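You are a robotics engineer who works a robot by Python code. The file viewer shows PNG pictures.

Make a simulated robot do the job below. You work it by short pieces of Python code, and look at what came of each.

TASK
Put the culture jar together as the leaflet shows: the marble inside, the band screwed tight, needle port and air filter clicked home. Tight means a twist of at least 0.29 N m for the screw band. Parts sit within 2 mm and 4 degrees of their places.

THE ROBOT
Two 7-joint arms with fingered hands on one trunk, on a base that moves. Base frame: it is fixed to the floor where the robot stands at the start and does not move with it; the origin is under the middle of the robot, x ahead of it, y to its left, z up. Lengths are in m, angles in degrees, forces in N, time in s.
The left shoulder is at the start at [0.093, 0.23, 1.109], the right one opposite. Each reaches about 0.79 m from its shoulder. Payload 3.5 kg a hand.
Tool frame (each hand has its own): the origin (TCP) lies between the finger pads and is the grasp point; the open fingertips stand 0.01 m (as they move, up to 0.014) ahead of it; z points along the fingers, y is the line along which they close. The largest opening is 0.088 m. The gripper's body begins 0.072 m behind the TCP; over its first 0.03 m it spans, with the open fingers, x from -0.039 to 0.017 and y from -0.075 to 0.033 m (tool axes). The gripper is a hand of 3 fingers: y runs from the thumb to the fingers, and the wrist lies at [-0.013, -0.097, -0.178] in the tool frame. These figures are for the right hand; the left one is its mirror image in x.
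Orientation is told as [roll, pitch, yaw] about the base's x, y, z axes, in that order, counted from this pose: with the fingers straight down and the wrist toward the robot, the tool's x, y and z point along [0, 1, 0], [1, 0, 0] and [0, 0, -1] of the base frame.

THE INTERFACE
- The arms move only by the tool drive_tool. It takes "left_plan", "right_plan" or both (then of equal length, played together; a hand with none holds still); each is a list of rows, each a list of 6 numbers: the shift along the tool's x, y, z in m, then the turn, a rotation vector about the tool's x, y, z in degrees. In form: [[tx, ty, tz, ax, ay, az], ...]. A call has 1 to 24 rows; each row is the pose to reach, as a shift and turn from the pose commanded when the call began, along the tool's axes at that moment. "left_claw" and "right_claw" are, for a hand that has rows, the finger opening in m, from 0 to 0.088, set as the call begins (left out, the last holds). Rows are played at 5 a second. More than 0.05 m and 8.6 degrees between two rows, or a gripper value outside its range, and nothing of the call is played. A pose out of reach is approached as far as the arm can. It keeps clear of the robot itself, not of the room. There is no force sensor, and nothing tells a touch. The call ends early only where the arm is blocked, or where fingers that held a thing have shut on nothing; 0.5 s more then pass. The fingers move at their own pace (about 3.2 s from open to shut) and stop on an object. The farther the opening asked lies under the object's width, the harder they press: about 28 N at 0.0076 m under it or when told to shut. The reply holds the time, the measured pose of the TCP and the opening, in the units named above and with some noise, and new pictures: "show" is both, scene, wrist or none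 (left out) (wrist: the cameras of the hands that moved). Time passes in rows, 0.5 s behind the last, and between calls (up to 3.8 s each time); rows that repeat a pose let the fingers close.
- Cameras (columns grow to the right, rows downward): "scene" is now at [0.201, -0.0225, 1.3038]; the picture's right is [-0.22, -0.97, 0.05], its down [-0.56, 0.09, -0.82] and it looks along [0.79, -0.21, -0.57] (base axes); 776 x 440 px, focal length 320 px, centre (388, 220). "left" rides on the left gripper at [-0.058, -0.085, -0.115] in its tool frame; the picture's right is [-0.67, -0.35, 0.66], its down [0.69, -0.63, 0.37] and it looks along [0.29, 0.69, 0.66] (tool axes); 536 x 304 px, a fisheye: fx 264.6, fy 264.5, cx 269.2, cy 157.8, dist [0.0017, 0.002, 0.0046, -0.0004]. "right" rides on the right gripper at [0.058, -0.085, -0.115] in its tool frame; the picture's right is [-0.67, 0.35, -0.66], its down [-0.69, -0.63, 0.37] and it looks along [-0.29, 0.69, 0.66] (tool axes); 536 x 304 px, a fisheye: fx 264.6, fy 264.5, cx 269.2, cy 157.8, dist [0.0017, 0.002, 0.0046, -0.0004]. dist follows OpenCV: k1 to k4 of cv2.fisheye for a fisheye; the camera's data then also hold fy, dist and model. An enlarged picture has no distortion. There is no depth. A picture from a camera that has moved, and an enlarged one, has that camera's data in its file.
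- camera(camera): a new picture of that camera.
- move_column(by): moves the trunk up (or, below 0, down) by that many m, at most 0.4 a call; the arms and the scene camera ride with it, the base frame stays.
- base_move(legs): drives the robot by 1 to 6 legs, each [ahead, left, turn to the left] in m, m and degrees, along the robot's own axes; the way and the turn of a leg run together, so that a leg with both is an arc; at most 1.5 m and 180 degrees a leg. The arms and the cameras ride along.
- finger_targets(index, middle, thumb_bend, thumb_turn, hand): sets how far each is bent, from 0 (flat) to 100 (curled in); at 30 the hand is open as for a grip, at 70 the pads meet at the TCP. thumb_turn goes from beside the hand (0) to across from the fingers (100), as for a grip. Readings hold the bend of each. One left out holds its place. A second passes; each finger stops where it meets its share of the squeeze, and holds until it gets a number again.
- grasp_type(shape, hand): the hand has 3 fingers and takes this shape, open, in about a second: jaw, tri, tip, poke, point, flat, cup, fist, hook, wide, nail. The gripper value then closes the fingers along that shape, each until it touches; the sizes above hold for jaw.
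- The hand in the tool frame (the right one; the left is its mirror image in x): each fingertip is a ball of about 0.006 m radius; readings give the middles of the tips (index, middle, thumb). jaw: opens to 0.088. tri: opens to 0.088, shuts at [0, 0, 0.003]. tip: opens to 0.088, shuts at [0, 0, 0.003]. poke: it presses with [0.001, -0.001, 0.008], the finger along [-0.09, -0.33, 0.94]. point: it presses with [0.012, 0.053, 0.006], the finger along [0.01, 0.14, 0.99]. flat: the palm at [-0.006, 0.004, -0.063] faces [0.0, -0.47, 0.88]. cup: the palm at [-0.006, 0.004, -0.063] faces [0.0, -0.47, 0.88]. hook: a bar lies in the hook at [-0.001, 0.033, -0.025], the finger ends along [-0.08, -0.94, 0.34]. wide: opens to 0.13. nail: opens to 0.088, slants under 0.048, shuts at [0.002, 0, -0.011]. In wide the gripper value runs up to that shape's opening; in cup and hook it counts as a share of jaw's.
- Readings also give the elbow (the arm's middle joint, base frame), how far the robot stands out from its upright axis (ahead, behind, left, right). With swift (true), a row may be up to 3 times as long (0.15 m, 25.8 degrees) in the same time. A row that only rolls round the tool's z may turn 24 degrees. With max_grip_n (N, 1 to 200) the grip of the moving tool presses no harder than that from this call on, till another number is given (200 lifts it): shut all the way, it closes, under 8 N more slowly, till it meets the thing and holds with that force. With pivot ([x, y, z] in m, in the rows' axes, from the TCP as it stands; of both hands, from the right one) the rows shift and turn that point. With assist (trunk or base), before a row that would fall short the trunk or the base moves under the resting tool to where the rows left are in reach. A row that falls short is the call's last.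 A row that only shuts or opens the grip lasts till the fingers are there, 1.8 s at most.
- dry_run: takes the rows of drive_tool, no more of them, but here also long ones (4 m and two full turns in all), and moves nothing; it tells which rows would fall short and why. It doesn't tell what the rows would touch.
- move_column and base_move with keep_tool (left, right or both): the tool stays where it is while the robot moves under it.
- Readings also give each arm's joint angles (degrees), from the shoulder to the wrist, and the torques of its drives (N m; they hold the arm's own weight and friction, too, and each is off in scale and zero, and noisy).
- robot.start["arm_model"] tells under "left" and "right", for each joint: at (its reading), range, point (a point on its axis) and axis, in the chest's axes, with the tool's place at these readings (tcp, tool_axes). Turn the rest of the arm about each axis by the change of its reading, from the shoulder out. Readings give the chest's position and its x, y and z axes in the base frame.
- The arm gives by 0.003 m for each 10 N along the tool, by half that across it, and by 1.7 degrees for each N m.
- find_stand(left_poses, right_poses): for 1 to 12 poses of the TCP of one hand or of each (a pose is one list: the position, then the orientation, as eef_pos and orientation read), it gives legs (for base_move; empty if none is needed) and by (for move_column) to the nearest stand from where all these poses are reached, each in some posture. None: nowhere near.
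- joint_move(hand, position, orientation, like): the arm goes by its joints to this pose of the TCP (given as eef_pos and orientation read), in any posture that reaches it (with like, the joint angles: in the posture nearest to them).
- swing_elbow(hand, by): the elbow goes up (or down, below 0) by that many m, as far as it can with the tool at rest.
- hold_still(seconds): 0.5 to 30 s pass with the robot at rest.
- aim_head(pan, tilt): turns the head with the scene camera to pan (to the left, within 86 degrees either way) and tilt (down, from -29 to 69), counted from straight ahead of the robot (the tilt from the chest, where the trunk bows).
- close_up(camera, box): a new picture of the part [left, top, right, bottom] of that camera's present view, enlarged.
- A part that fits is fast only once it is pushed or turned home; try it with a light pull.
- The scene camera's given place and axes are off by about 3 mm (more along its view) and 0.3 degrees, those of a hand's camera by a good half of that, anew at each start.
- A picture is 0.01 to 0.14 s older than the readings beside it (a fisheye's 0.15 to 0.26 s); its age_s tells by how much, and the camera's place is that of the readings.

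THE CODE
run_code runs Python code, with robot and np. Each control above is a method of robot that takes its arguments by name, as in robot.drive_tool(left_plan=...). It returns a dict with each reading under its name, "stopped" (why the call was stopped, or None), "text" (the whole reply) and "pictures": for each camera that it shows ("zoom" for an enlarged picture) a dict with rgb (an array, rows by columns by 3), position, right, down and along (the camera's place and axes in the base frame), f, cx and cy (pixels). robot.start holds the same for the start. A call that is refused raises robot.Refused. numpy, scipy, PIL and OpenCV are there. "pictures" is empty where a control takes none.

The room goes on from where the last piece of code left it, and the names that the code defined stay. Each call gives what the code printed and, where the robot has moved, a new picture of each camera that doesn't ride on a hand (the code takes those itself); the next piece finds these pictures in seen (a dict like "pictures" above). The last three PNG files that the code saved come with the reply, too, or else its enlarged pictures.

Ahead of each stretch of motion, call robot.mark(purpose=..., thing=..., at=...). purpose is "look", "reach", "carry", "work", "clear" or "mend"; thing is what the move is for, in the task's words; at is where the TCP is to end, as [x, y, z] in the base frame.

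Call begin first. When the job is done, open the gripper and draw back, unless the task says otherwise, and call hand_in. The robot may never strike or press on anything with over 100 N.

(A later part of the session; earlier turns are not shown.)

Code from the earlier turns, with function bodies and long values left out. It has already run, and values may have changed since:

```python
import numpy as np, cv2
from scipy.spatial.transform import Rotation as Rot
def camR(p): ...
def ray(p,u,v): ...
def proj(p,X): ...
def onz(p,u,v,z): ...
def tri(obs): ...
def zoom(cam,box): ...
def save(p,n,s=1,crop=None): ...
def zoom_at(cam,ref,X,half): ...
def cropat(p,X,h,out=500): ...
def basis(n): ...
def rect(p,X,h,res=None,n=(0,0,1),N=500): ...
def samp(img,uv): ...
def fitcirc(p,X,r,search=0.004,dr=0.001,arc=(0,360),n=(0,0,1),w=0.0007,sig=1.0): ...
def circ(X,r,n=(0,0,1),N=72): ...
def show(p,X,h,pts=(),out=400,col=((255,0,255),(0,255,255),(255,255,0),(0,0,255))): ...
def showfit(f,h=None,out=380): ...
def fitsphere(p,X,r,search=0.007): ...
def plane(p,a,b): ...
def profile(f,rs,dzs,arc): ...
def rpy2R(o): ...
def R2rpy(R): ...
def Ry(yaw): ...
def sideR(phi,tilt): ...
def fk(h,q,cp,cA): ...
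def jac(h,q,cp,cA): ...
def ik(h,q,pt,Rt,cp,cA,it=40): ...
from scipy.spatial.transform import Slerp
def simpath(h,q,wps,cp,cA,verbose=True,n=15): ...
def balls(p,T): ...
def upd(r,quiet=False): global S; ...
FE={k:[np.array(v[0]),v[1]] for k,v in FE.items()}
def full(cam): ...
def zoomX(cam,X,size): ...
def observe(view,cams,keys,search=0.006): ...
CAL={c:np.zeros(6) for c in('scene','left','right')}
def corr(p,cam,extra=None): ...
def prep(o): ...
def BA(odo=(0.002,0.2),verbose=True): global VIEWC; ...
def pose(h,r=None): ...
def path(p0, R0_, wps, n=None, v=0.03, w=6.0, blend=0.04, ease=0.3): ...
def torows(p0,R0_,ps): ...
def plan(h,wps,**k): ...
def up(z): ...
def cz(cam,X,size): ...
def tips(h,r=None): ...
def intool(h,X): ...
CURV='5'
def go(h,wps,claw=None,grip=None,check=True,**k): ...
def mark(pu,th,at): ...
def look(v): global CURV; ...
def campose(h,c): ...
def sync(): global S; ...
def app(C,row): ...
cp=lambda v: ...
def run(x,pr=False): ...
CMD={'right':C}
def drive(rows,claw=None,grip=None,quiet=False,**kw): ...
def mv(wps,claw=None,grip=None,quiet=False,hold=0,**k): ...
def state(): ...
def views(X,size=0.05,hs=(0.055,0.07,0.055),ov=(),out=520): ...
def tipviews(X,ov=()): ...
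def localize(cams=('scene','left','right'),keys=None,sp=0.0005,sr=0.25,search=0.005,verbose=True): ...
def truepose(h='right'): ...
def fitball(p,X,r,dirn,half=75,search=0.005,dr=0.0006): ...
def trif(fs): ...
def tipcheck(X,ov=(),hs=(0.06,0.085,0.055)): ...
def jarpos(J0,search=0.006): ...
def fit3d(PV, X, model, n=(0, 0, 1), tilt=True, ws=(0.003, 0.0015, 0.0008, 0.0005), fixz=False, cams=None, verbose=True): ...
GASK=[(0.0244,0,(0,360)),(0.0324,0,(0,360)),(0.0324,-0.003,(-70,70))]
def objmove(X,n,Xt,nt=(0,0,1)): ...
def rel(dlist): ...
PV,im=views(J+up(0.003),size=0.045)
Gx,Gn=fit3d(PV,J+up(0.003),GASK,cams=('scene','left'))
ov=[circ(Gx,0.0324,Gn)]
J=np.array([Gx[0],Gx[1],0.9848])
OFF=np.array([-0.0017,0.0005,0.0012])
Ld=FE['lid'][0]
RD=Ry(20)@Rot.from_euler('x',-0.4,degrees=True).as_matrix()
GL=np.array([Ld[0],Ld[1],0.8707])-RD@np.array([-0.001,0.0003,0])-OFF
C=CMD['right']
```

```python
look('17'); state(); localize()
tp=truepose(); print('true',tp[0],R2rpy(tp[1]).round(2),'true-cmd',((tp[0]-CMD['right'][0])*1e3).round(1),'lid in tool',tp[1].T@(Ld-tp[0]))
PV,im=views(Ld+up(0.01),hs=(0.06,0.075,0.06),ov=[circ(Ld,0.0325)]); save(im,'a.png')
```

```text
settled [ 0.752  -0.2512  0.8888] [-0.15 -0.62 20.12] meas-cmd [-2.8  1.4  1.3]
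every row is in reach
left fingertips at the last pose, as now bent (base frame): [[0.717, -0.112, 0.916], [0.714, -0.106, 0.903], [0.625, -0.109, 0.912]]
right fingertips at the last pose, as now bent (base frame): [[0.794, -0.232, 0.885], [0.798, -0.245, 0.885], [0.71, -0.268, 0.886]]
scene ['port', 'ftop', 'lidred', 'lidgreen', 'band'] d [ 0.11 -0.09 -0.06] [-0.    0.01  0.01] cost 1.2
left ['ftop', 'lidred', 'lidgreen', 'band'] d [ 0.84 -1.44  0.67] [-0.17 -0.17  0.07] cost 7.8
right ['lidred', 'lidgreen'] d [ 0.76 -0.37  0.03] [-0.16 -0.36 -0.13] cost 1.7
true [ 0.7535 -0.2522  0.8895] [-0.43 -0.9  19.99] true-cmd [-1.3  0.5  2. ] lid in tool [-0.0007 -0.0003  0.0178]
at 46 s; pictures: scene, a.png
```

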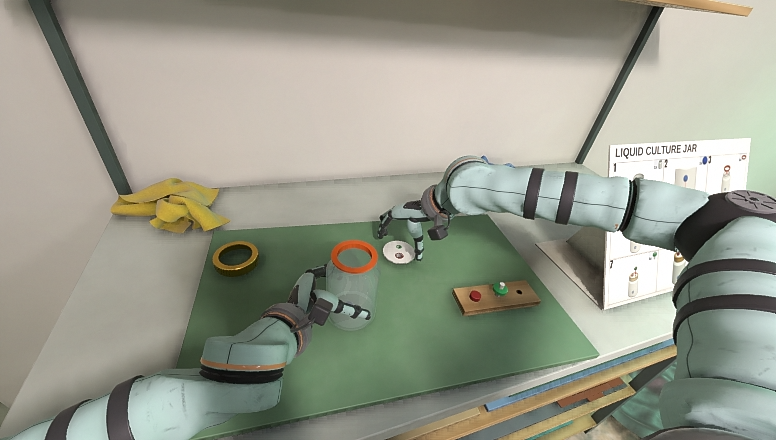

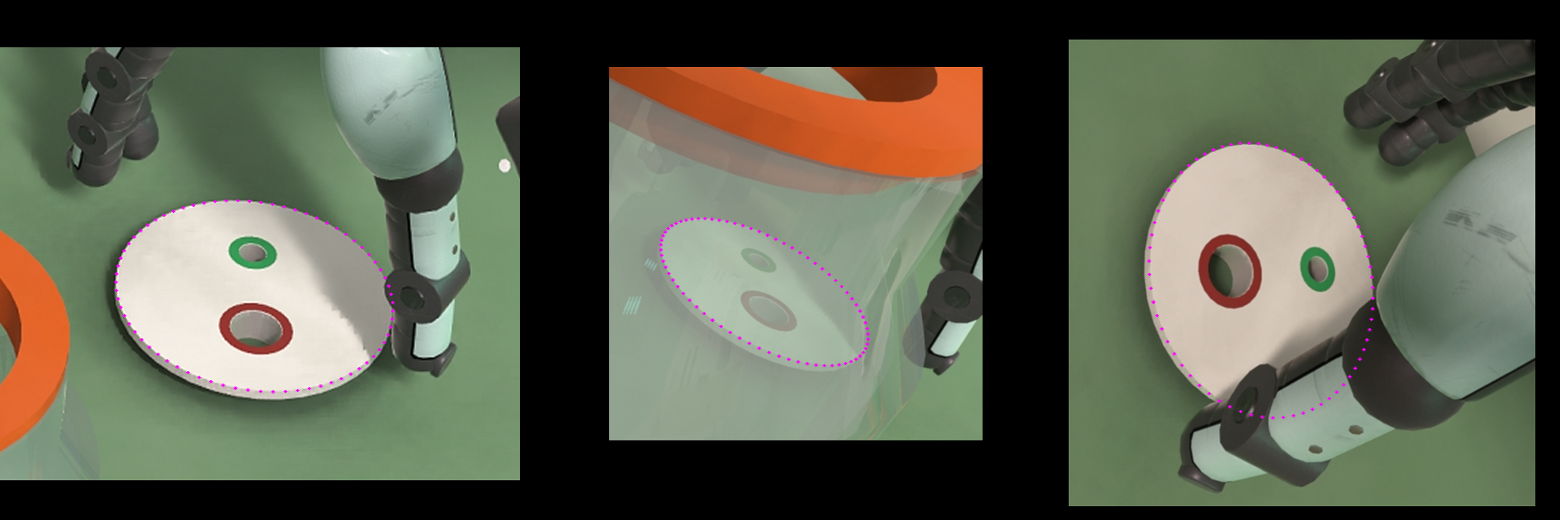

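```python
r=drive(rel([[0,0,-0.005],[0,0,-0.012],[0,0,-0.0165],[0,-0.0002,-0.0182]]),quiet=True)
r=drive([[0]*6]*2,claw=0.0,grip=7)
```

```text
cmd [ 0.7548 -0.2528  0.8693] [ 0.  -0.4 20. ] meas-cmd [-2.6  0.6  1.1] [ 0.04 -0.41  0.2 ] 
t 48.5 stopped: None
left [0.6712, -0.1073, 0.9137] [-63.1, 0.2, -0.2] w 0.0824 q [73.6, 19.3, -66.1, 103.2, 26.5, -60.2, 147.4] elb [0.5574, 0.3434, 0.9481] 
   tips [[-0.0054, 0.0447, 0.0029], [0.0089, 0.0425, 0.004], [0.0011, -0.0475, 0.003]] tau [12.99, 0.11, 5.83, 1.75, -0.29, 0.18, 0.08]
right [0.7517, -0.2521, 0.8705] [-0.2, -0.5, 20.2] w 0.057 q [70.8, 91.0, -67.8, 104.4, 95.4, -45.2, 28.4] elb [0.4035, -0.4122, 1.1196] 
   tips [[0.0062, 0.0365, 0.0032], [-0.01, 0.0365, 0.0025], [0.0002, -0.0355, 0.0019]] tau [9.93, 7.63, 5.07, -0.93, -0.02, 0.13, -0.04]
{"right joints allow a turn about the tool's z of": [100.0, -100.0]}
  cmd [ 0.7548 -0.2528  0.8693] [ 0.  -0.4 20. ] meas-cmd [-3.1  0.7  1.2] [-0.15 -0.16  0.2 ]
at 49 s; pictures: scene
```

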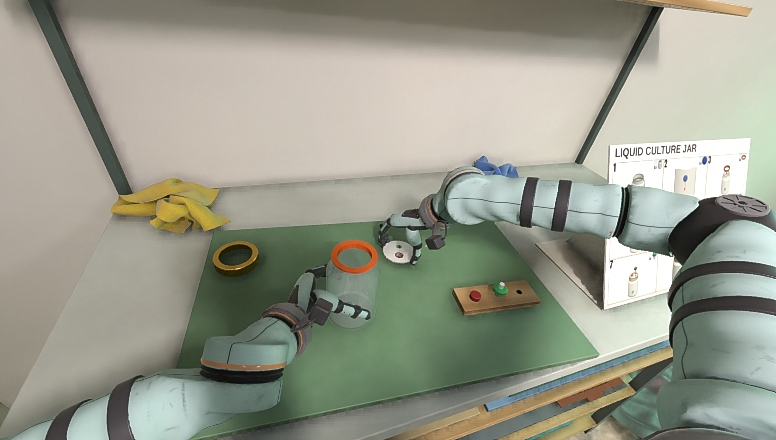

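```python
look('18'); state(); LM=['port','ftop','band']; localize(('scene','left'))
PV,im=views(Ld+up(0.005),size=0.045,hs=(0.055,0.06,0.055),ov=[]); save(im,'a.png')
LID=[(0.0325,0,(0,360)),(0.0325,-0.0025,(-70,70))]
fit3d(PV,Ld,LID,cams=('scene','left'))
```

```text
settled [ 0.7515 -0.2517  0.8726] [-0.1  -0.65 20.11] meas-cmd [-3.3  1.1  3.3]
every row is in reach
left fingertips at the last pose, as now bent (base frame): [[0.717, -0.112, 0.916], [0.714, -0.106, 0.903], [0.625, -0.108, 0.911]]
right fingertips at the last pose, as now bent (base frame): [[0.785, -0.234, 0.867], [0.79, -0.249, 0.867], [0.719, -0.264, 0.867]]
scene ['port', 'ftop', 'band'] d [ 0.07 -0.   -0.07] [-0.    0.01  0.02] cost 0.2
left ['ftop', 'band'] d [ 0.78 -0.92  0.27] [-0.3  -0.3   0.05] cost 5.4
fit [ 0.754  -0.2529  0.8726] tilt [ 0.58 -0.5 ] {'scene': [0.83, 0.96], 'left': [0.86, 0.94]}
at 49 s; pictures: scene, a.png
```

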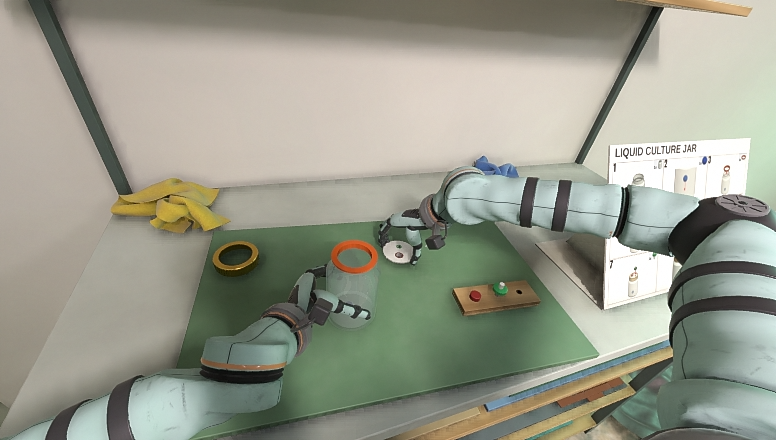

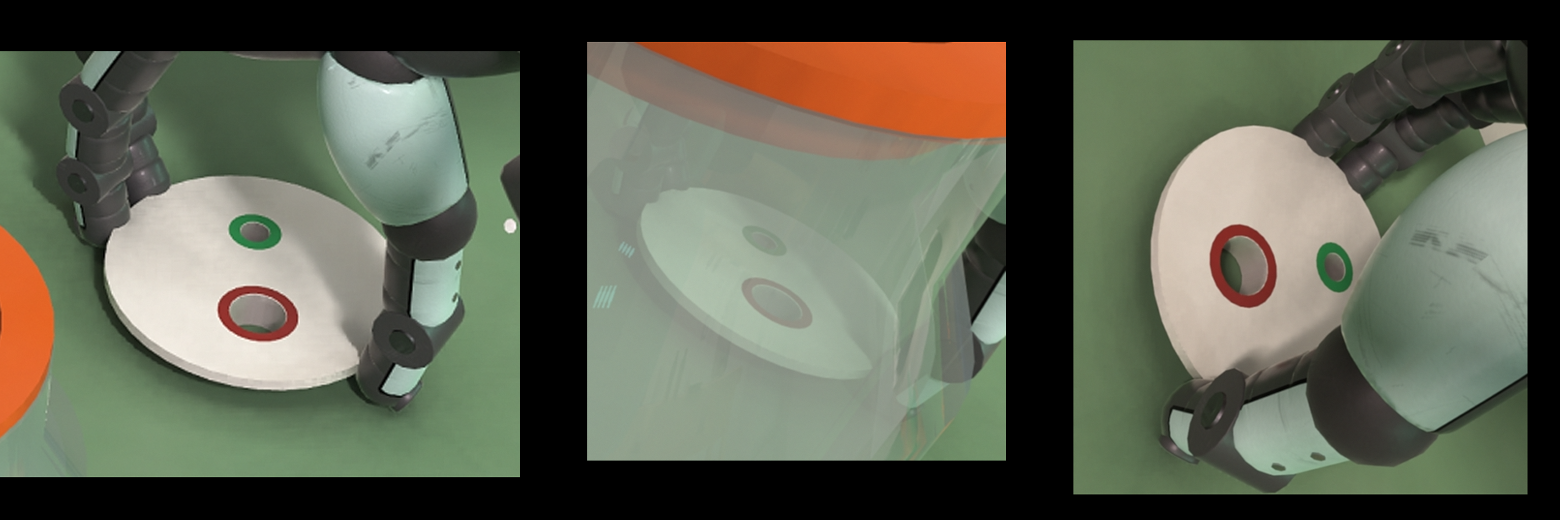

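```python
RJ=Ry(58)@Rot.from_euler('x',-0.5,degrees=True).as_matrix(); C=CMD['right']; p0=C[0]
T=J+up(0.003+0.017)-RJ@np.array([-0.001,0.0006,0])-np.array([-0.0024,0.0003,0.0011])
mark('carry','lid',J+up(0.008))
ps=[(p0+up(z),C[1]) for z in(0.003,0.008)]+path(p0+up(0.008),C[1],[(np.array([0.745,-0.24,1.03]),Ry(36)),(T+up(0.028),RJ),(T,RJ)],blend=0.05,n=16)
r=drive(torows(*C,ps))
```

```text
t 52.4 stopped: None
left [0.6714, -0.1074, 0.9137] [-63.1, 0.1, -0.1] w 0.0816 q [73.9, 19.3, -65.9, 103.5, 26.9, -60.7, 147.4] elb [0.5586, 0.3416, 0.9527] 
   tips [[-0.0038, 0.043, 0.0046], [0.0089, 0.0425, 0.004], [0.0011, -0.0475, 0.003]] tau [12.3, 0.96, 5.6, 2.02, -0.27, 0.16, 0.03]
right [0.6735, -0.1075, 1.0032] [0.1, -0.7, 58.0] w 0.057 q [87.1, 89.6, -58.5, 117.8, 128.6, -67.0, 9.9] elb [0.4264, -0.3985, 1.1543] 
   tips [[0.0054, 0.0358, 0.0035], [-0.0096, 0.0359, 0.0028], [0.0002, -0.0355, 0.0019]] tau [10.8, 5.91, 5.84, -1.44, 0.07, 0.27, 0.0]
{"right joints allow a turn about the tool's z of": [150.0, -50.0]}
  cmd [ 0.674  -0.1091  1.0037] [ 0.  -0.5 58. ] meas-cmd [-0.5  1.6 -0.5] [ 0.22 -0.02  0.  ]
at 52 s; pictures: scene
```

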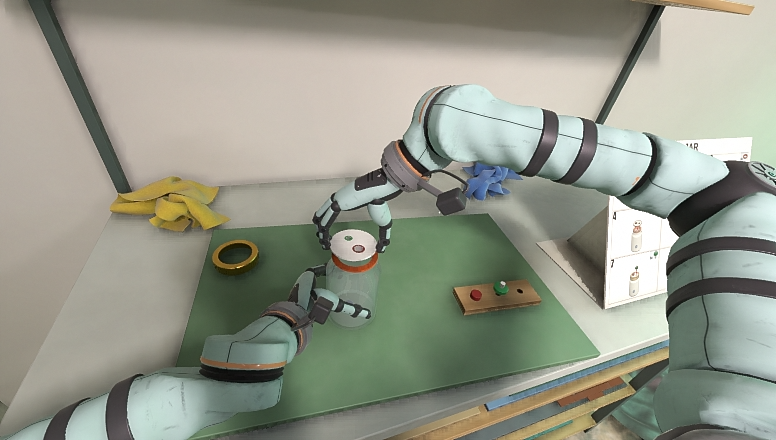

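```python
look('19'); state(); localize(('scene','left'))
tp=truepose(); Lh=tp[0]+tp[1]@np.array([-0.001,0.0006,-0.001])
PV,im=views(J+up(0.011),size=0.045)
Lx,Ln=fit3d(PV,Lh,LID,cams=('scene','left')); GT=[(0.0324,0,(-90,90)),(0.0324,-0.003,(-75,75)),(0.0244,0,(-50,50))]; Gx,Gn=fit3d(PV,J+up(0.003),GT,tilt=False,cams=('scene','left'),ws=(0.0015,0.0008,0.0005))
ov=[circ(Gx,0.0324,Gn),circ(Lx,0.0325,Ln),circ(Lx-0.0085*Ln,0.0225,Ln)]
save(np.hstack([show(PV[c],J+up(0.011),h,ov,520) for c,h in zip(CAL,(0.05,0.06,0.05))]),'a.png'); save(PV['left'],'b.png',2)
```

```text
settled [ 0.673  -0.1067  1.0051] [ 0.15 -0.68 57.93] meas-cmd [-1.   2.3  1.4]
every row is in reach
left fingertips at the last pose, as now bent (base frame): [[0.717, -0.112, 0.915], [0.714, -0.106, 0.903], [0.625, -0.108, 0.911]]
right fingertips at the last pose, as now bent (base frame): [[0.687, -0.075, 1.001], [0.699, -0.082, 1.001], [0.653, -0.139, 1.001]]
scene ['port', 'ftop', 'band'] d [ 0.08 -0.03 -0.08] [-0.01  0.01  0.02] cost 0.2
left ['ftop', 'band'] d [ 0.83 -0.91  0.26] [-0.31 -0.31  0.06] cost 5.4
fit [ 0.6729 -0.1057  1.0066] tilt [ 0.3  -0.28] {'scene': [0.92, 0.17], 'left': [0.5, 0.43]}
fit [ 0.6732 -0.109   0.9871] tilt [0. 0.] {'scene': [0.93, 1.0, 1.0], 'left': [0.88, 0.98, 1.0]}
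at 52 s; pictures: scene, a.png, b.png
```

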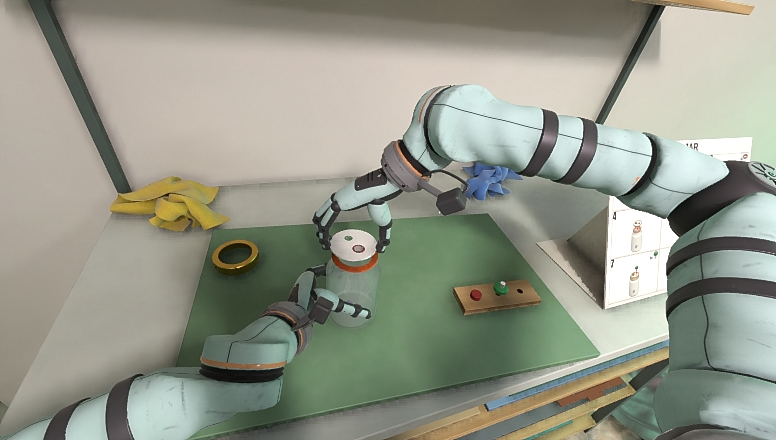

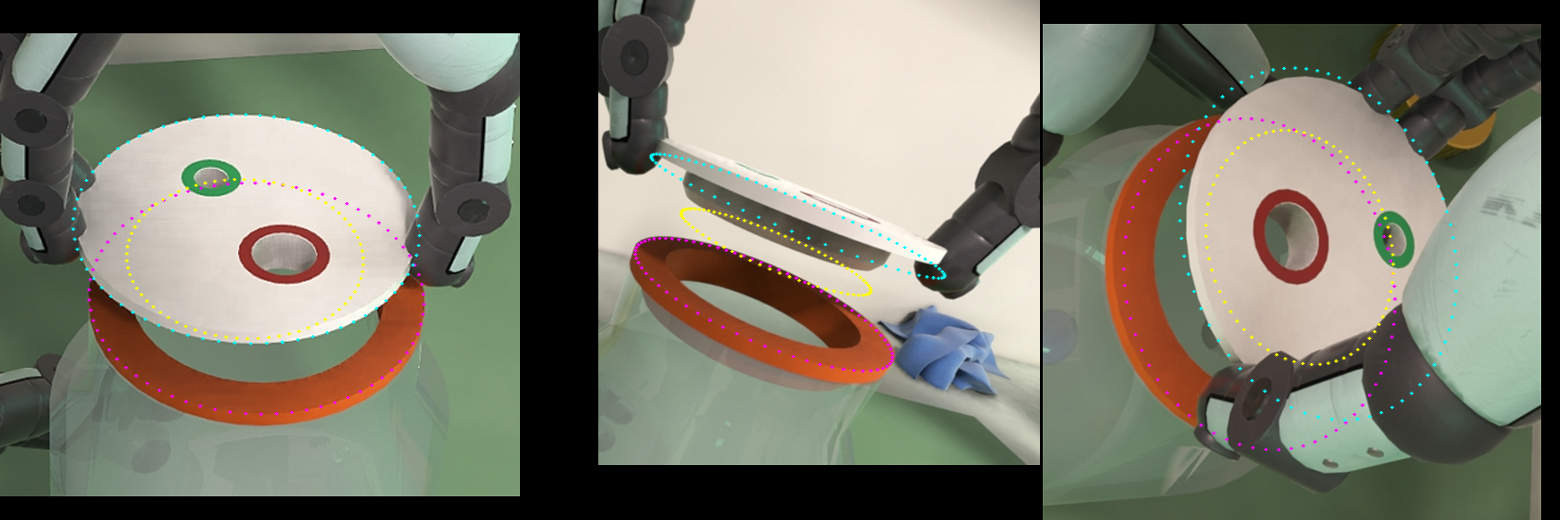

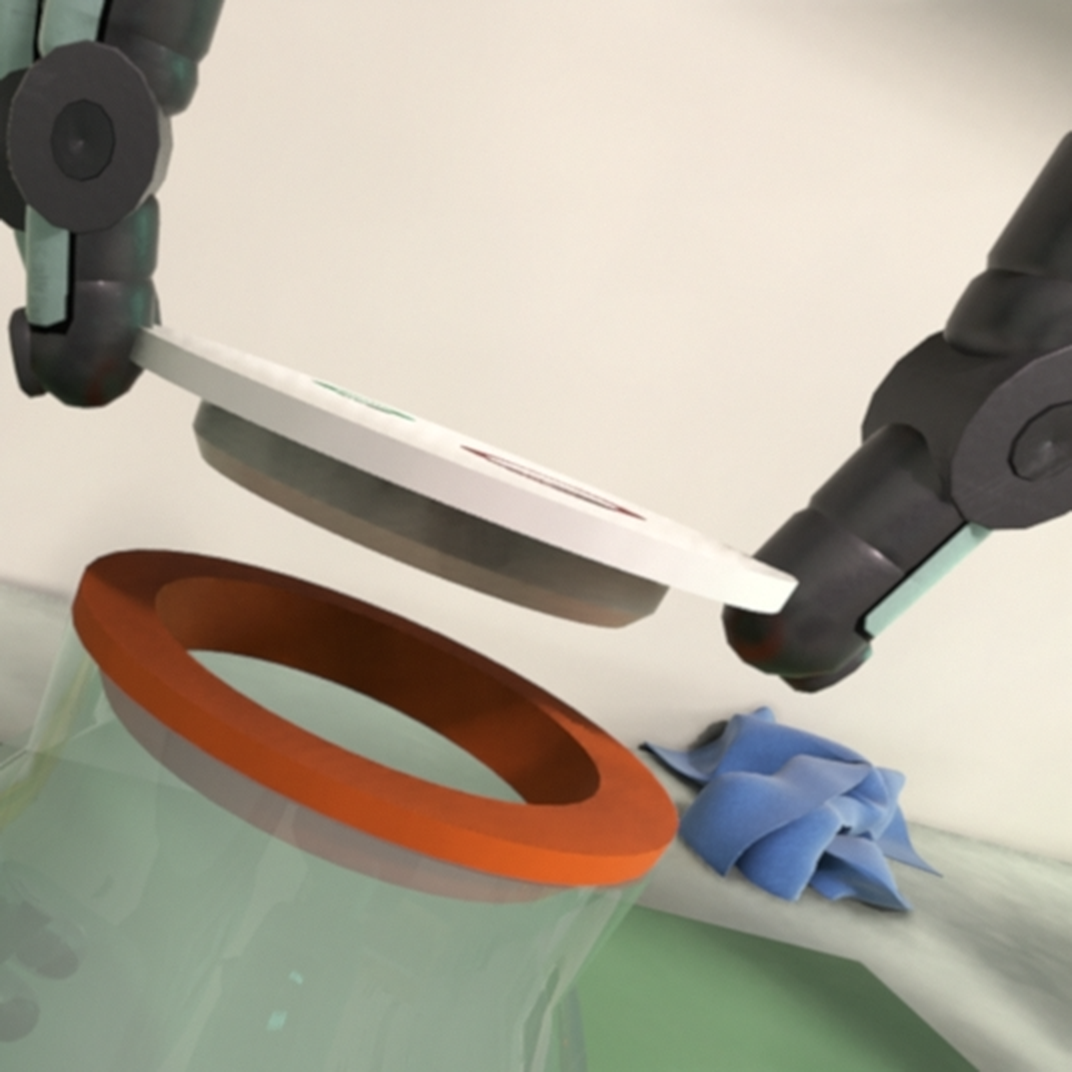

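```python
def align(PV,cam,X,model,n=(0,0,1),ws=(0.003,0.0015,0.0008,0.0005)):
    Y,_=fit3d(PV,X,model,n=n,tilt=False,cams=(cam,),ws=ws); d=np.array(X)-Y
    VIEWC[cam+CURV]=VIEWC.get(cam+CURV,np.zeros(6))+np.r_[camR(PV[cam]).T@d,0,0,0]; PV[cam]=corr(PV[cam],cam,VIEWC[cam+CURV]); print(cam,'shift',(d*1e3).round(2))
align(PV,'right',Gx,[(0.0324,0,(-80,10)),(0.0324,-0.003,(-75,10)),(0.0244,0,(-50,10))])
fr=[fitcirc(PV[c],Lx+[-0.0135,-0.002,0.001],0.0085,search=0.004,dr=0.0003) for c in('scene','right')]
fg=[fitcirc(PV[c],Lx+[0.012,0.002,0.001],0.0057,search=0.004,dr=0.0003) for c in('scene','right')]
Xr=tri([(f['p'],*f['uv']) for f in fr]+[(PV['left'],552/2,482/2)]); Xg=tri([(f['p'],*f['uv']) for f in fg]+[(PV['left'],363/2,400/2)]); print(Xr,Xg,trif(fr),trif(fg))
a=np.linalg.norm((FE['lid'][0]-FE['lidred'][0])[:2])/np.linalg.norm(FE['lidgreen'][0]-FE['lidred'][0]); Lc=Xr[0]+(Xg[0]-Xr[0])*a; print(a,Lc,np.linalg.norm(Xg[0]-Xr[0]))
LID2=[(0.0325,0,(100,260),('scene','right')),(0.0325,-0.0025,(-75,75)),(0.0228,-0.0085,(-60,60),('left',))]
Lx,Ln=fit3d(PV,Lc,LID2,n=(0.04,-0.03,1),ws=(0.0015,0.0008,0.0005))
ov=[circ(Gx,0.0324,Gn),circ(Lx,0.0325,Ln),circ(Lx-0.0085*Ln,0.0228,Ln)]
save(np.hstack([show(PV[c],J+up(0.011),h,ov,520) for c,h in zip(CAL,(0.045,0.05,0.045))]),'a.png')
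```

```text
fit [ 0.6723 -0.1073  0.9845] tilt [0. 0.] {'right': [0.9, 1.0, 1.0]}
right shift [ 0.89 -1.68  2.62]
(array([ 0.6617, -0.1075,  1.0094]), [0.0015, 0.001, 0.0017]) (array([ 0.6873, -0.1045,  1.0089]), [0.0016, 0.0011, 0.0016]) (array([ 0.6628, -0.1079,  1.007 ]), [0.0006, 0.0006]) (array([ 0.6885, -0.105 ,  1.0066]), [0.0009, 0.0009])
0.4779018899740013 [ 0.6739 -0.1061  1.0092] 0.025693034785511302
fit [ 0.6705 -0.105   1.0116] tilt [1.02 1.11] {'scene': [0.07, 0.92], 'left': [0.88, 0.88], 'right': [0.44, 0.32]}
at 52 s; pictures: a.png
```

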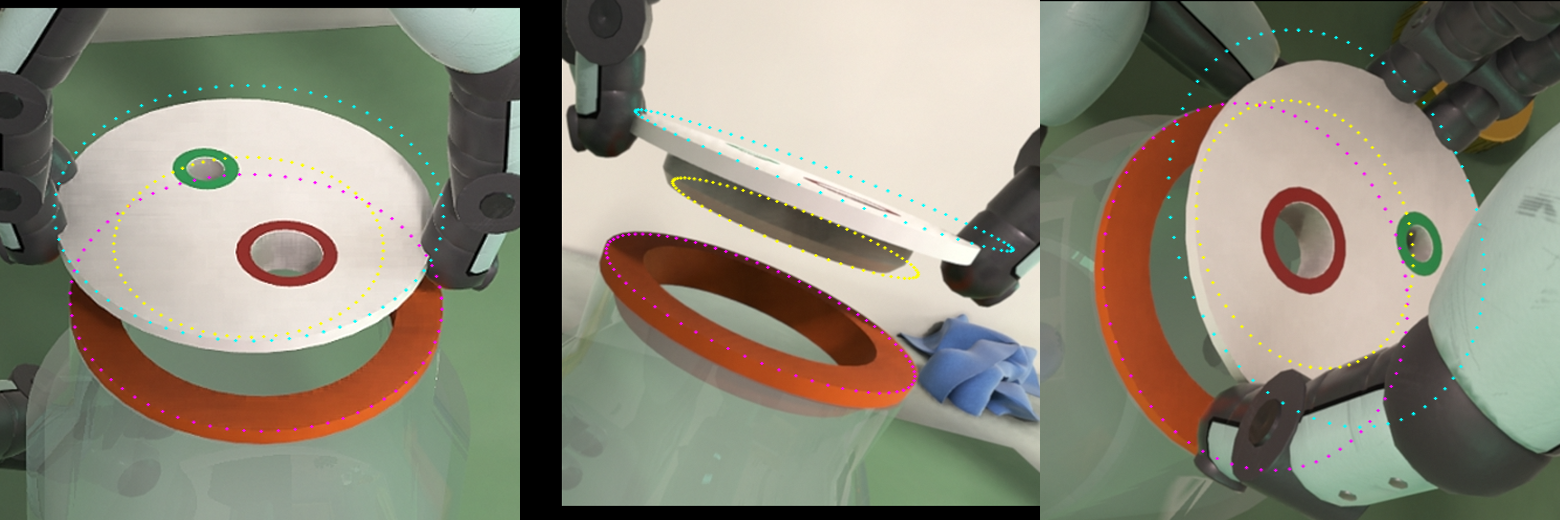

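```python
Lc=trif(fr)[0]+(trif(fg)[0]-trif(fr)[0])*a
LID3=[(0.0325,0,(-175,20)),(0.0325,-0.0025,(-75,20))]
Lx,Ln=fit3d(PV,Lc,LID3,n=(0.02,-0.02,1),ws=(0.0015,0.0008,0.0005),cams=('right',)); tp=truepose(); print(tp[0],tp[1].T@(Lx-tp[0]))
Ls,Lns=fit3d(PV,Lc,[(0.0325,0,(100,260)),(0.0325,-0.0025,(-75,75))],n=Ln,ws=(0.0015,0.0008,0.0005),cams=('scene',),tilt=False)
Ll,Lnl=fit3d(PV,Lx+up(0.001),[(0.0325,-0.0025,(-75,75)),(0.0325,0,(-75,75)),(0.0228,-0.0085,(-70,70))],n=Ln,ws=(0.0015,0.0008,0.0005),cams=('left',),tilt=False)
ov=[circ(Gx,0.0324,Gn),circ(Lx,0.0325,Ln),circ(Lx-0.0085*Ln,0.0228,Ln)]
save(np.hstack([show(PV[c],J+up(0.011),h,ov,520) for c,h in zip(CAL,(0.045,0.05,0.045))]),'a.png')
```

```text
fit [ 0.6772 -0.1074  1.0058] tilt [-0.26 -2.72] {'right': [0.89, 0.22]}
[ 0.6739 -0.1084  1.0077] [-0.0022  0.0026  0.002 ]
fit [ 0.6745 -0.1058  1.0074] tilt [-0.26 -2.72] {'scene': [0.26, 0.98]}
fit [ 0.6734 -0.1065  1.0068] tilt [-0.26 -2.72] {'left': [0.3, 0.68, 0.23]}
at 52 s; pictures: a.png
```

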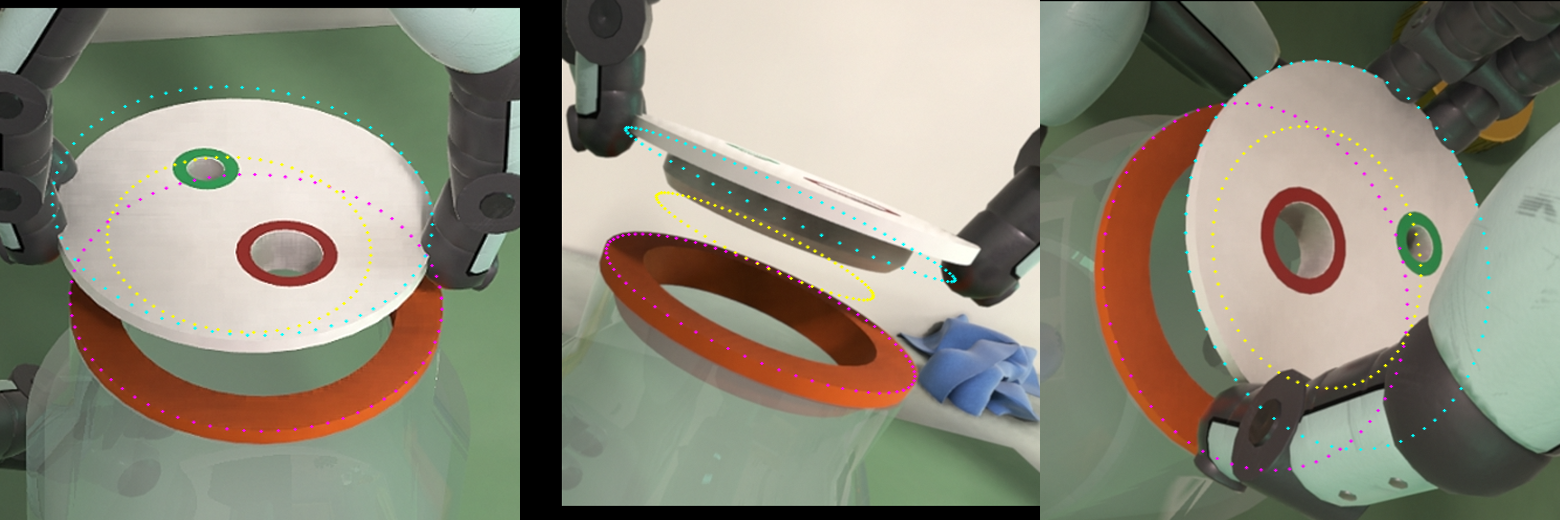

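```python
r=drive(rel([[-0.0004,-0.001,-0.003],[-0.0008,-0.002,-0.0055],[-0.0008,-0.002,-0.006],[-0.0008,-0.002,-0.0061]]),quiet=True)
```

```text
cmd [ 0.6732 -0.1111  0.9976] [ 0.  -0.5 58. ] meas-cmd [-1.2  0.7 -0.2] [ 0.31 -0.07  0.  ]
at 53 s; pictures: scene
```

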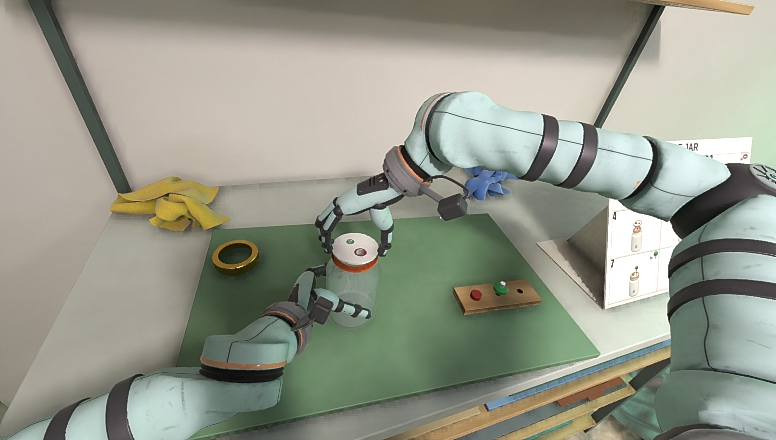

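```python
look('20'); state(); localize(('scene','left'))
PV,im=views(J+up(0.008),size=0.045)
GT=[(0.0324,0,(-70,70)),(0.0324,-0.003,(-85,85))]; Gx,Gn=fit3d(PV,Gx,GT,tilt=False,cams=('scene','left'),ws=(0.0015,0.0008,0.0005))
align(PV,'right',Gx,[(0.0324,0,(-80,15)),(0.0324,-0.003,(-75,15))])
def lidfit(L0_,search=0.003):
    fr=[fitcirc(PV[c],L0_+[-0.0122,-0.0014,0],0.0085,search=search,dr=0.0003) for c in('scene','right')]
    fg=[fitcirc(PV[c],L0_+[0.0134,0.0016,0],0.0057,search=search,dr=0.0003) for c in('scene','right')]
    Xr,Xg=trif(fr),trif(fg); print(Xr,Xg); return Xr[0]+(Xg[0]-Xr[0])*0.478,Xr[0],Xg[0]
Lc,Xr,Xg=lidfit(Gx+up(0.013)); print(Lc)
Lx,Ln=fit3d(PV,Lc,[(0.0325,0,(100,260),('scene','right')),(0.0325,-0.0025,(-75,75))],n=(0.03,-0.03,1),ws=(0.0012,0.0008,0.0005))
ov=[circ(Gx,0.0324,Gn),circ(Lx,0.0325,Ln),circ(Lx-0.0085*Ln,0.0228,Ln),np.array([Xr,Xg])]
save(np.hstack([show(PV[c],J+up(0.008),h,ov,520) for c,h in zip(CAL,(0.045,0.05,0.045))]),'a.png'); save(show(PV['left'],J+up(0.008),0.05,ov,1100),'b.png')
```

```text
settled [ 0.6706 -0.1093  0.9986] [ 0.11 -0.68 57.82] meas-cmd [-2.6  1.8  1. ]
every row is in reach
left fingertips at the last pose, as now bent (base frame): [[0.717, -0.111, 0.915], [0.714, -0.106, 0.903], [0.625, -0.108, 0.911]]
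right fingertips at the last pose, as now bent (base frame): [[0.686, -0.077, 0.995], [0.698, -0.084, 0.995], [0.652, -0.141, 0.995]]
scene ['port', 'ftop', 'band'] d [ 0.09 -0.02 -0.09] [-0.01  0.01  0.02] cost 0.2
left ['ftop', 'band'] d [ 0.83 -0.91  0.26] [-0.3  -0.3   0.05] cost 5.4
fit [ 0.6732 -0.109   0.9871] tilt [0. 0.] {'scene': [0.96, 1.0], 'left': [0.96, 0.88]}
fit [ 0.6708 -0.1075  0.9869] tilt [0. 0.] {'right': [0.81, 1.0]}
right shift [ 2.4  -1.55  0.14]
(array([ 0.6636, -0.1116,  0.9984]), [0.0005, 0.0005]) (array([ 0.6895, -0.1088,  0.9978]), [0.0006, 0.0006])
[ 0.6759 -0.1103  0.9981]
fit [ 0.676  -0.1103  0.998 ] tilt [ 3.02 -1.89] {'scene': [0.94, 0.06], 'left': [0.9], 'right': [0.41, 0.8]}
at 53 s; pictures: scene, a.png, b.png
```

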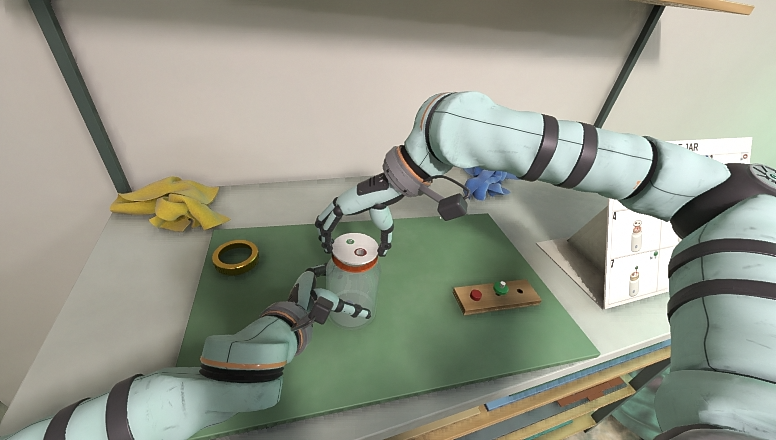

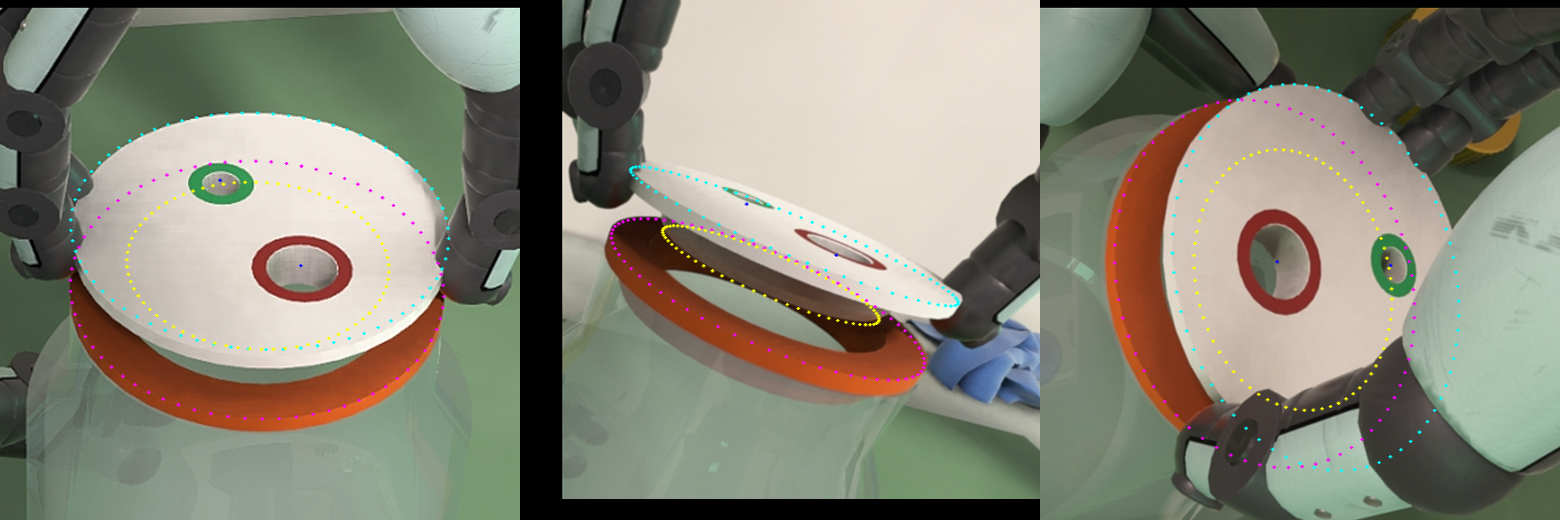

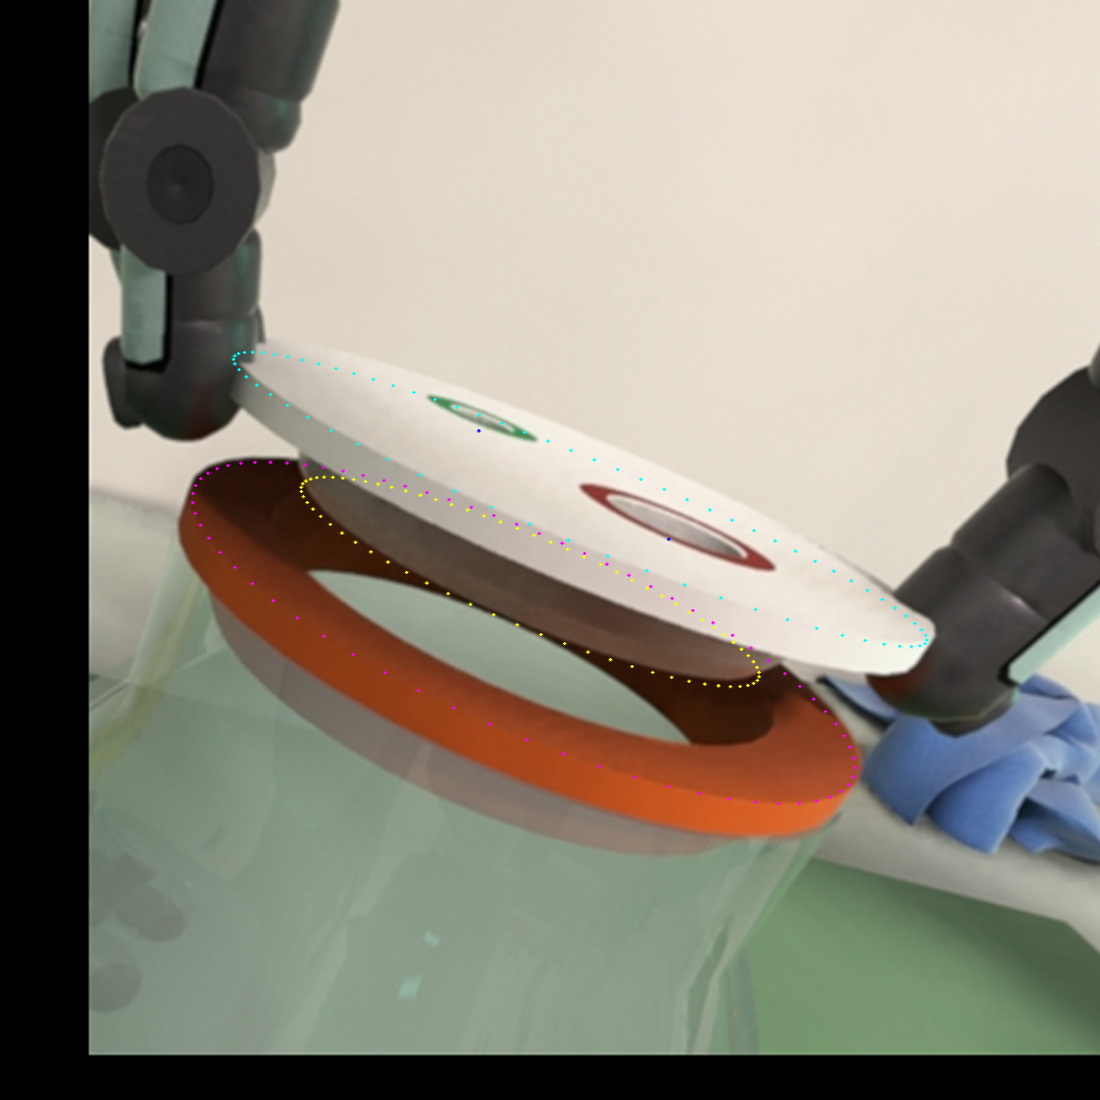

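```python
def ringpos(X0,r,n=(0,0,1),cams=('scene','left'),arc=(0,360)):
    return fit3d(PV,X0,[(r,0,arc)],n=n,tilt=False,cams=cams,ws=(0.0006,0.0004,0.0003))[0]
def pick(p,X,h,out,px):
    u,v=proj(p,np.array(X,float))[0]; c=((np.array(X)-p['position'])@camR(p))[2]; hp=h*p['f']/c; s=out/(2*hp); return (p,u-hp+px[0]/s,v-hp+px[1]/s)
Xr2=tri([pick(PV['left'],J+up(0.008),0.05,1100,(677,526.5)),(PV['scene'],*proj(PV['scene'],fitcirc(PV['scene'],Xr,0.0085,0.002,0.0003)['X'])[0])])
Xg2=tri([pick(PV['left'],J+up(0.008),0.05,1100,(482.5,417.5)),(PV['scene'],*proj(PV['scene'],fitcirc(PV['scene'],Xg,0.0057,0.002,0.0003)['X'])[0])])
print(Xr2,Xg2); Lc=Xr2[0]+(Xg2[0]-Xr2[0])*0.478-up(0.00015); print(Lc)
Lx,Ln=fit3d(PV,Lc,[(0.0325,0,(100,260),('scene',)),(0.0325,-0.0025,(-75,75)),(0.0228,-0.0085,(-70,70),('left',))],n=(0.01,-0.01,1),ws=(0.0008,0.0005),cams=('scene','left'))
ov=[circ(Gx,0.0324,Gn),circ(Lx,0.0325,Ln),circ(Lx-0.0085*Ln,0.0228,Ln)]
save(np.hstack([show(PV[c],J+up(0.008),h,ov,760) for c,h in zip(CAL,(0.045,0.05))]),'a.png'); print(Lx-Gx)
```

```text
(array([ 0.662 , -0.1107,  0.9997]), [0.0004, 0.0004]) (array([ 0.6875, -0.1076,  0.9992]), [0.0004, 0.0004])
[ 0.6742 -0.1092  0.9993]
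fit [ 0.6741 -0.1094  0.9991] tilt [ 2.06 -1.15] {'scene': [0.98, 0.98], 'left': [0.8, 0.64]}
[ 0.0009 -0.0004  0.0121]
at 53 s; pictures: a.png
```

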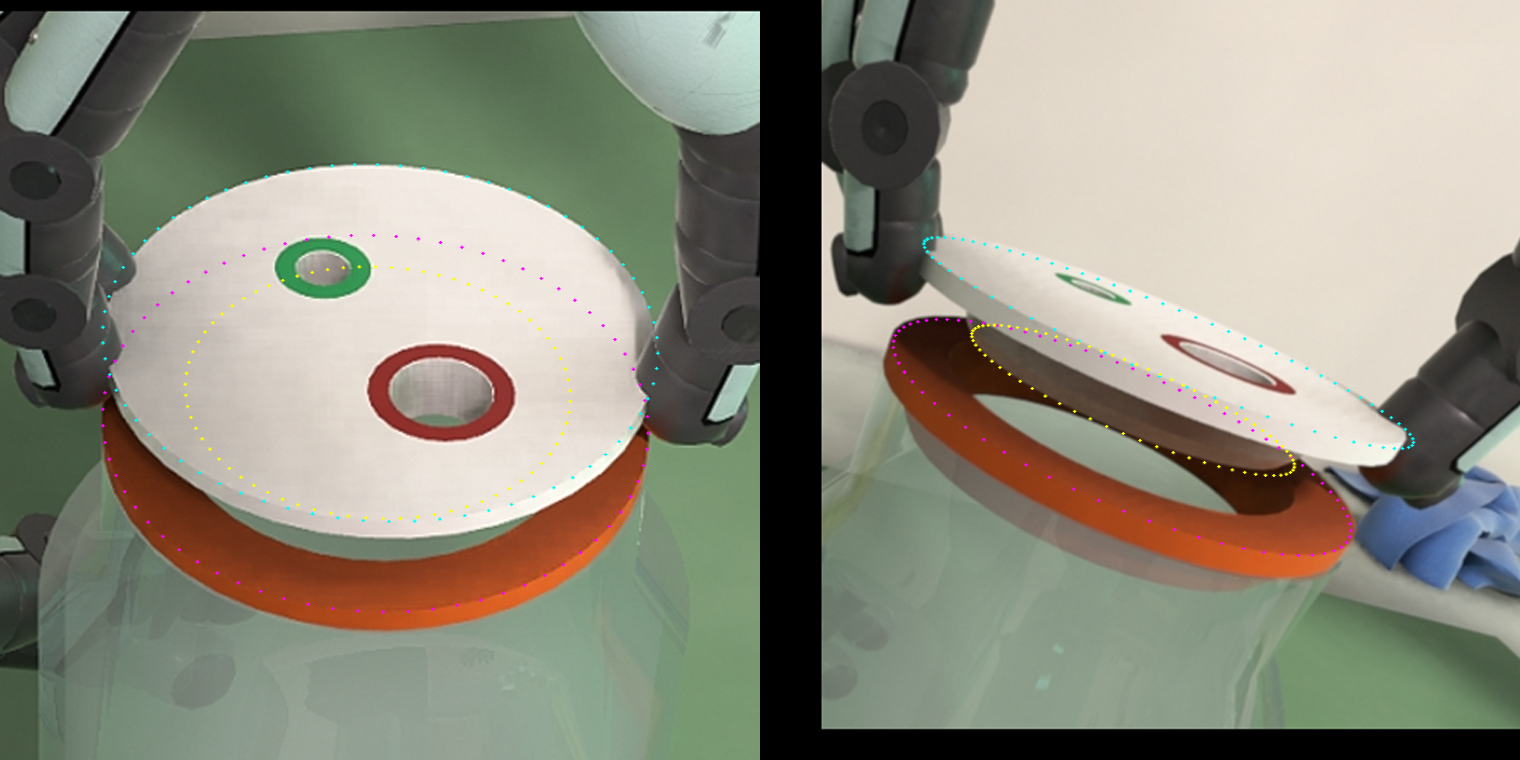

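```python
T=objmove(Lx+[0.0003,-0.00015,-0.0002],Ln,Gx+up(0.0062)); mark('carry','lid',T[0])
C=CMD['right']; r=drive(torows(*C,[(0.5*(C[0]+T[0])+up(0.002),Slerp([0,1],Rot.from_matrix([C[1],T[1]]))(0.6).as_matrix()),(T[0]+up(0.0035),T[1]),(T[0]+up(0.0012),T[1]),T]),quiet=True)
mark('clear','lid',CMD['right'][0]-up(0.001))
r=drive(rel([[0,0,-0.0005],[0,0,-0.001]]),claw=0.086)
```

```text
cmd [ 0.672  -0.1105  0.9919] [-2.36 -0.61 58.02] meas-cmd [-1.1  0.8 -0.2] [ 0.24  0.03 -0.02] 
t 56.5 stopped: None
left [0.6714, -0.1074, 0.9135] [-63.3, 0.0, -0.1] w 0.0797 q [73.9, 19.3, -65.9, 103.5, 26.8, -60.6, 147.4] elb [0.5611, 0.3431, 0.9498] 
   tips [[-0.0044, 0.0438, 0.004], [0.0089, 0.0425, 0.004], [-0.0002, -0.049, 0.002]] tau [13.3, 0.4, 6.05, 2.13, -0.43, 0.24, 0.07]
right [0.6716, -0.1111, 0.9918] [-2.1, -0.7, 58.0] w 0.08 q [85.1, 90.8, -58.5, 120.5, 124.1, -64.0, 9.7] elb [0.42, -0.4027, 1.1533] 
   tips [[0.0051, 0.0491, 0.0033], [-0.0089, 0.0491, 0.0029], [0.0003, -0.0499, 0.0006]] tau [10.17, 5.69, 5.72, -1.27, 0.05, 0.32, 0.02]
{"right joints allow a turn about the tool's z of": [140.0, -60.0]}
  cmd [ 0.672  -0.1105  0.9909] [-2.36 -0.61 58.02] meas-cmd [-0.4 -0.6  0.9] [ 0.21  0.17 -0.02]
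at 57 s; pictures: scene
```

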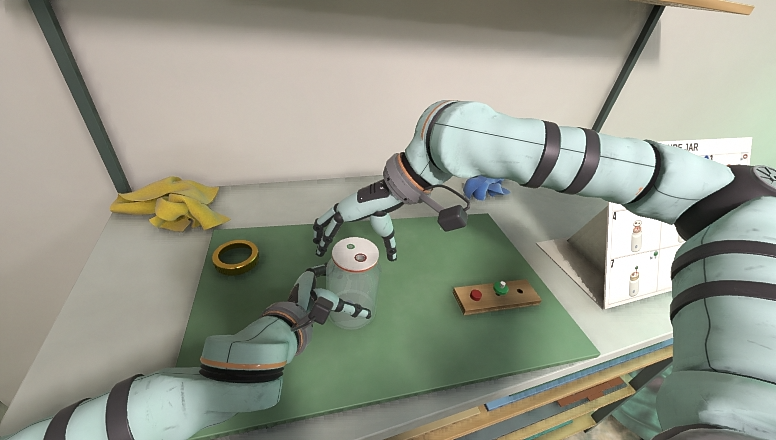

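```python
look('21'); state(); localize(('scene','left'))
PV,im=views(J+up(0.005),size=0.045)
Lx,Ln=fit3d(PV,Gx+up(0.0025),[(0.0325,0,(100,260),('scene',)),(0.0325,-0.0025,(-75,75)),(0.0324,-0.0055,(-75,75))],cams=('scene','left'),ws=(0.0015,0.0008,0.0005))
save(np.hstack([show(PV[c],J+up(0.005),h,[circ(Lx,0.0325,Ln)],520) for c,h in zip(CAL,(0.05,0.055,0.05))]),'a.png')
B=FE['band'][0]
for yaw in (0,15,30,45):
    print(yaw); simpath('right',S['right_joint angles'],[('up',CMD['right'][0]+up(0.04),Ry(55)),('over',np.r_[B[:2],1.02],Ry(yaw)),('band',np.r_[B[:2],0.876],Ry(yaw))],S['chest position'],S['chest axes'])
```

```text
settled [ 0.6711 -0.1087  0.9914] [-2.06 -0.72 57.81] meas-cmd [-0.9  1.8  0.5]
every row is in reach
left fingertips at the last pose, as now bent (base frame): [[0.717, -0.113, 0.916], [0.714, -0.106, 0.903], [0.625, -0.109, 0.912]]
right fingertips at the last pose, as now bent (base frame): [[0.692, -0.065, 0.988], [0.704, -0.073, 0.989], [0.644, -0.152, 0.989]]
scene ['port', 'ftop', 'band'] d [ 0.08 -0.02 -0.08] [-0.01  0.01  0.02] cost 0.2
left ['ftop', 'band'] d [ 0.86 -0.99  0.23] [-0.3  -0.3   0.06] cost 5.9
fit [ 0.6729 -0.1096  0.9899] tilt [-0.07  0.4 ] {'scene': [1.0, 0.92, 1.0], 'left': [0.96, 0.94]}
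0
  up [ 91.  90. -58. 116. 131. -72.  15.] err 0.0 elbow [ 0.43 -0.4   1.16] wrist [ 0.63 -0.2   1.21]
  over [112.  43. -79.  74.  98. -87.  84.] err 0.0 elbow [ 0.58 -0.2   1.17] wrist [0.76 0.02 1.2 ]
  band [ 99.  40. -84.  77.  81. -74.  90.] err 0.0001 elbow [ 0.59 -0.21  1.1 ] wrist [0.76 0.02 1.05]
15
  up [ 91.  90. -58. 116. 131. -72.  15.] err 0.0 elbow [ 0.43 -0.4   1.16] wrist [ 0.63 -0.2   1.21]
  over [109.  46. -75.  74. 100. -79.  64.] err 0.0 elbow [ 0.58 -0.22  1.16] wrist [ 0.77 -0.01  1.2 ]
  band [ 96.  43. -80.  77.  82. -65.  68.] err 0.0001 elbow [ 0.58 -0.22  1.09] wrist [ 0.77 -0.01  1.05]
30
  up [ 91.  90. -58. 116. 131. -72.  15.] err 0.0 elbow [ 0.43 -0.4   1.16] wrist [ 0.63 -0.2   1.21]
  over [106.  46. -71.  71. 106. -75.  42.] err 0.0 elbow [ 0.58 -0.22  1.15] wrist [ 0.78 -0.03  1.2 ]
  band [ 93.  43. -75.  75.  90. -60.  43.] err 0.0001 elbow [ 0.58 -0.23  1.08] wrist [ 0.78 -0.03  1.05]
45
  up [ 91.  90. -58. 116. 131. -72.  15.] err 0.0 elbow [ 0.43 -0.4   1.16] wrist [ 0.63 -0.2   1.21]
  over [104.  45. -67.  66. 116. -76.  20.] err 0.0 elbow [ 0.58 -0.22  1.14] wrist [ 0.8  -0.05  1.2 ]
  band [ 90.  42. -70.  69. 102. -59.  16.] err 0.0001 elbow [ 0.58 -0.23  1.07] wrist [ 0.8  -0.05  1.05]
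at 64 s; pictures: scene, a.png
```

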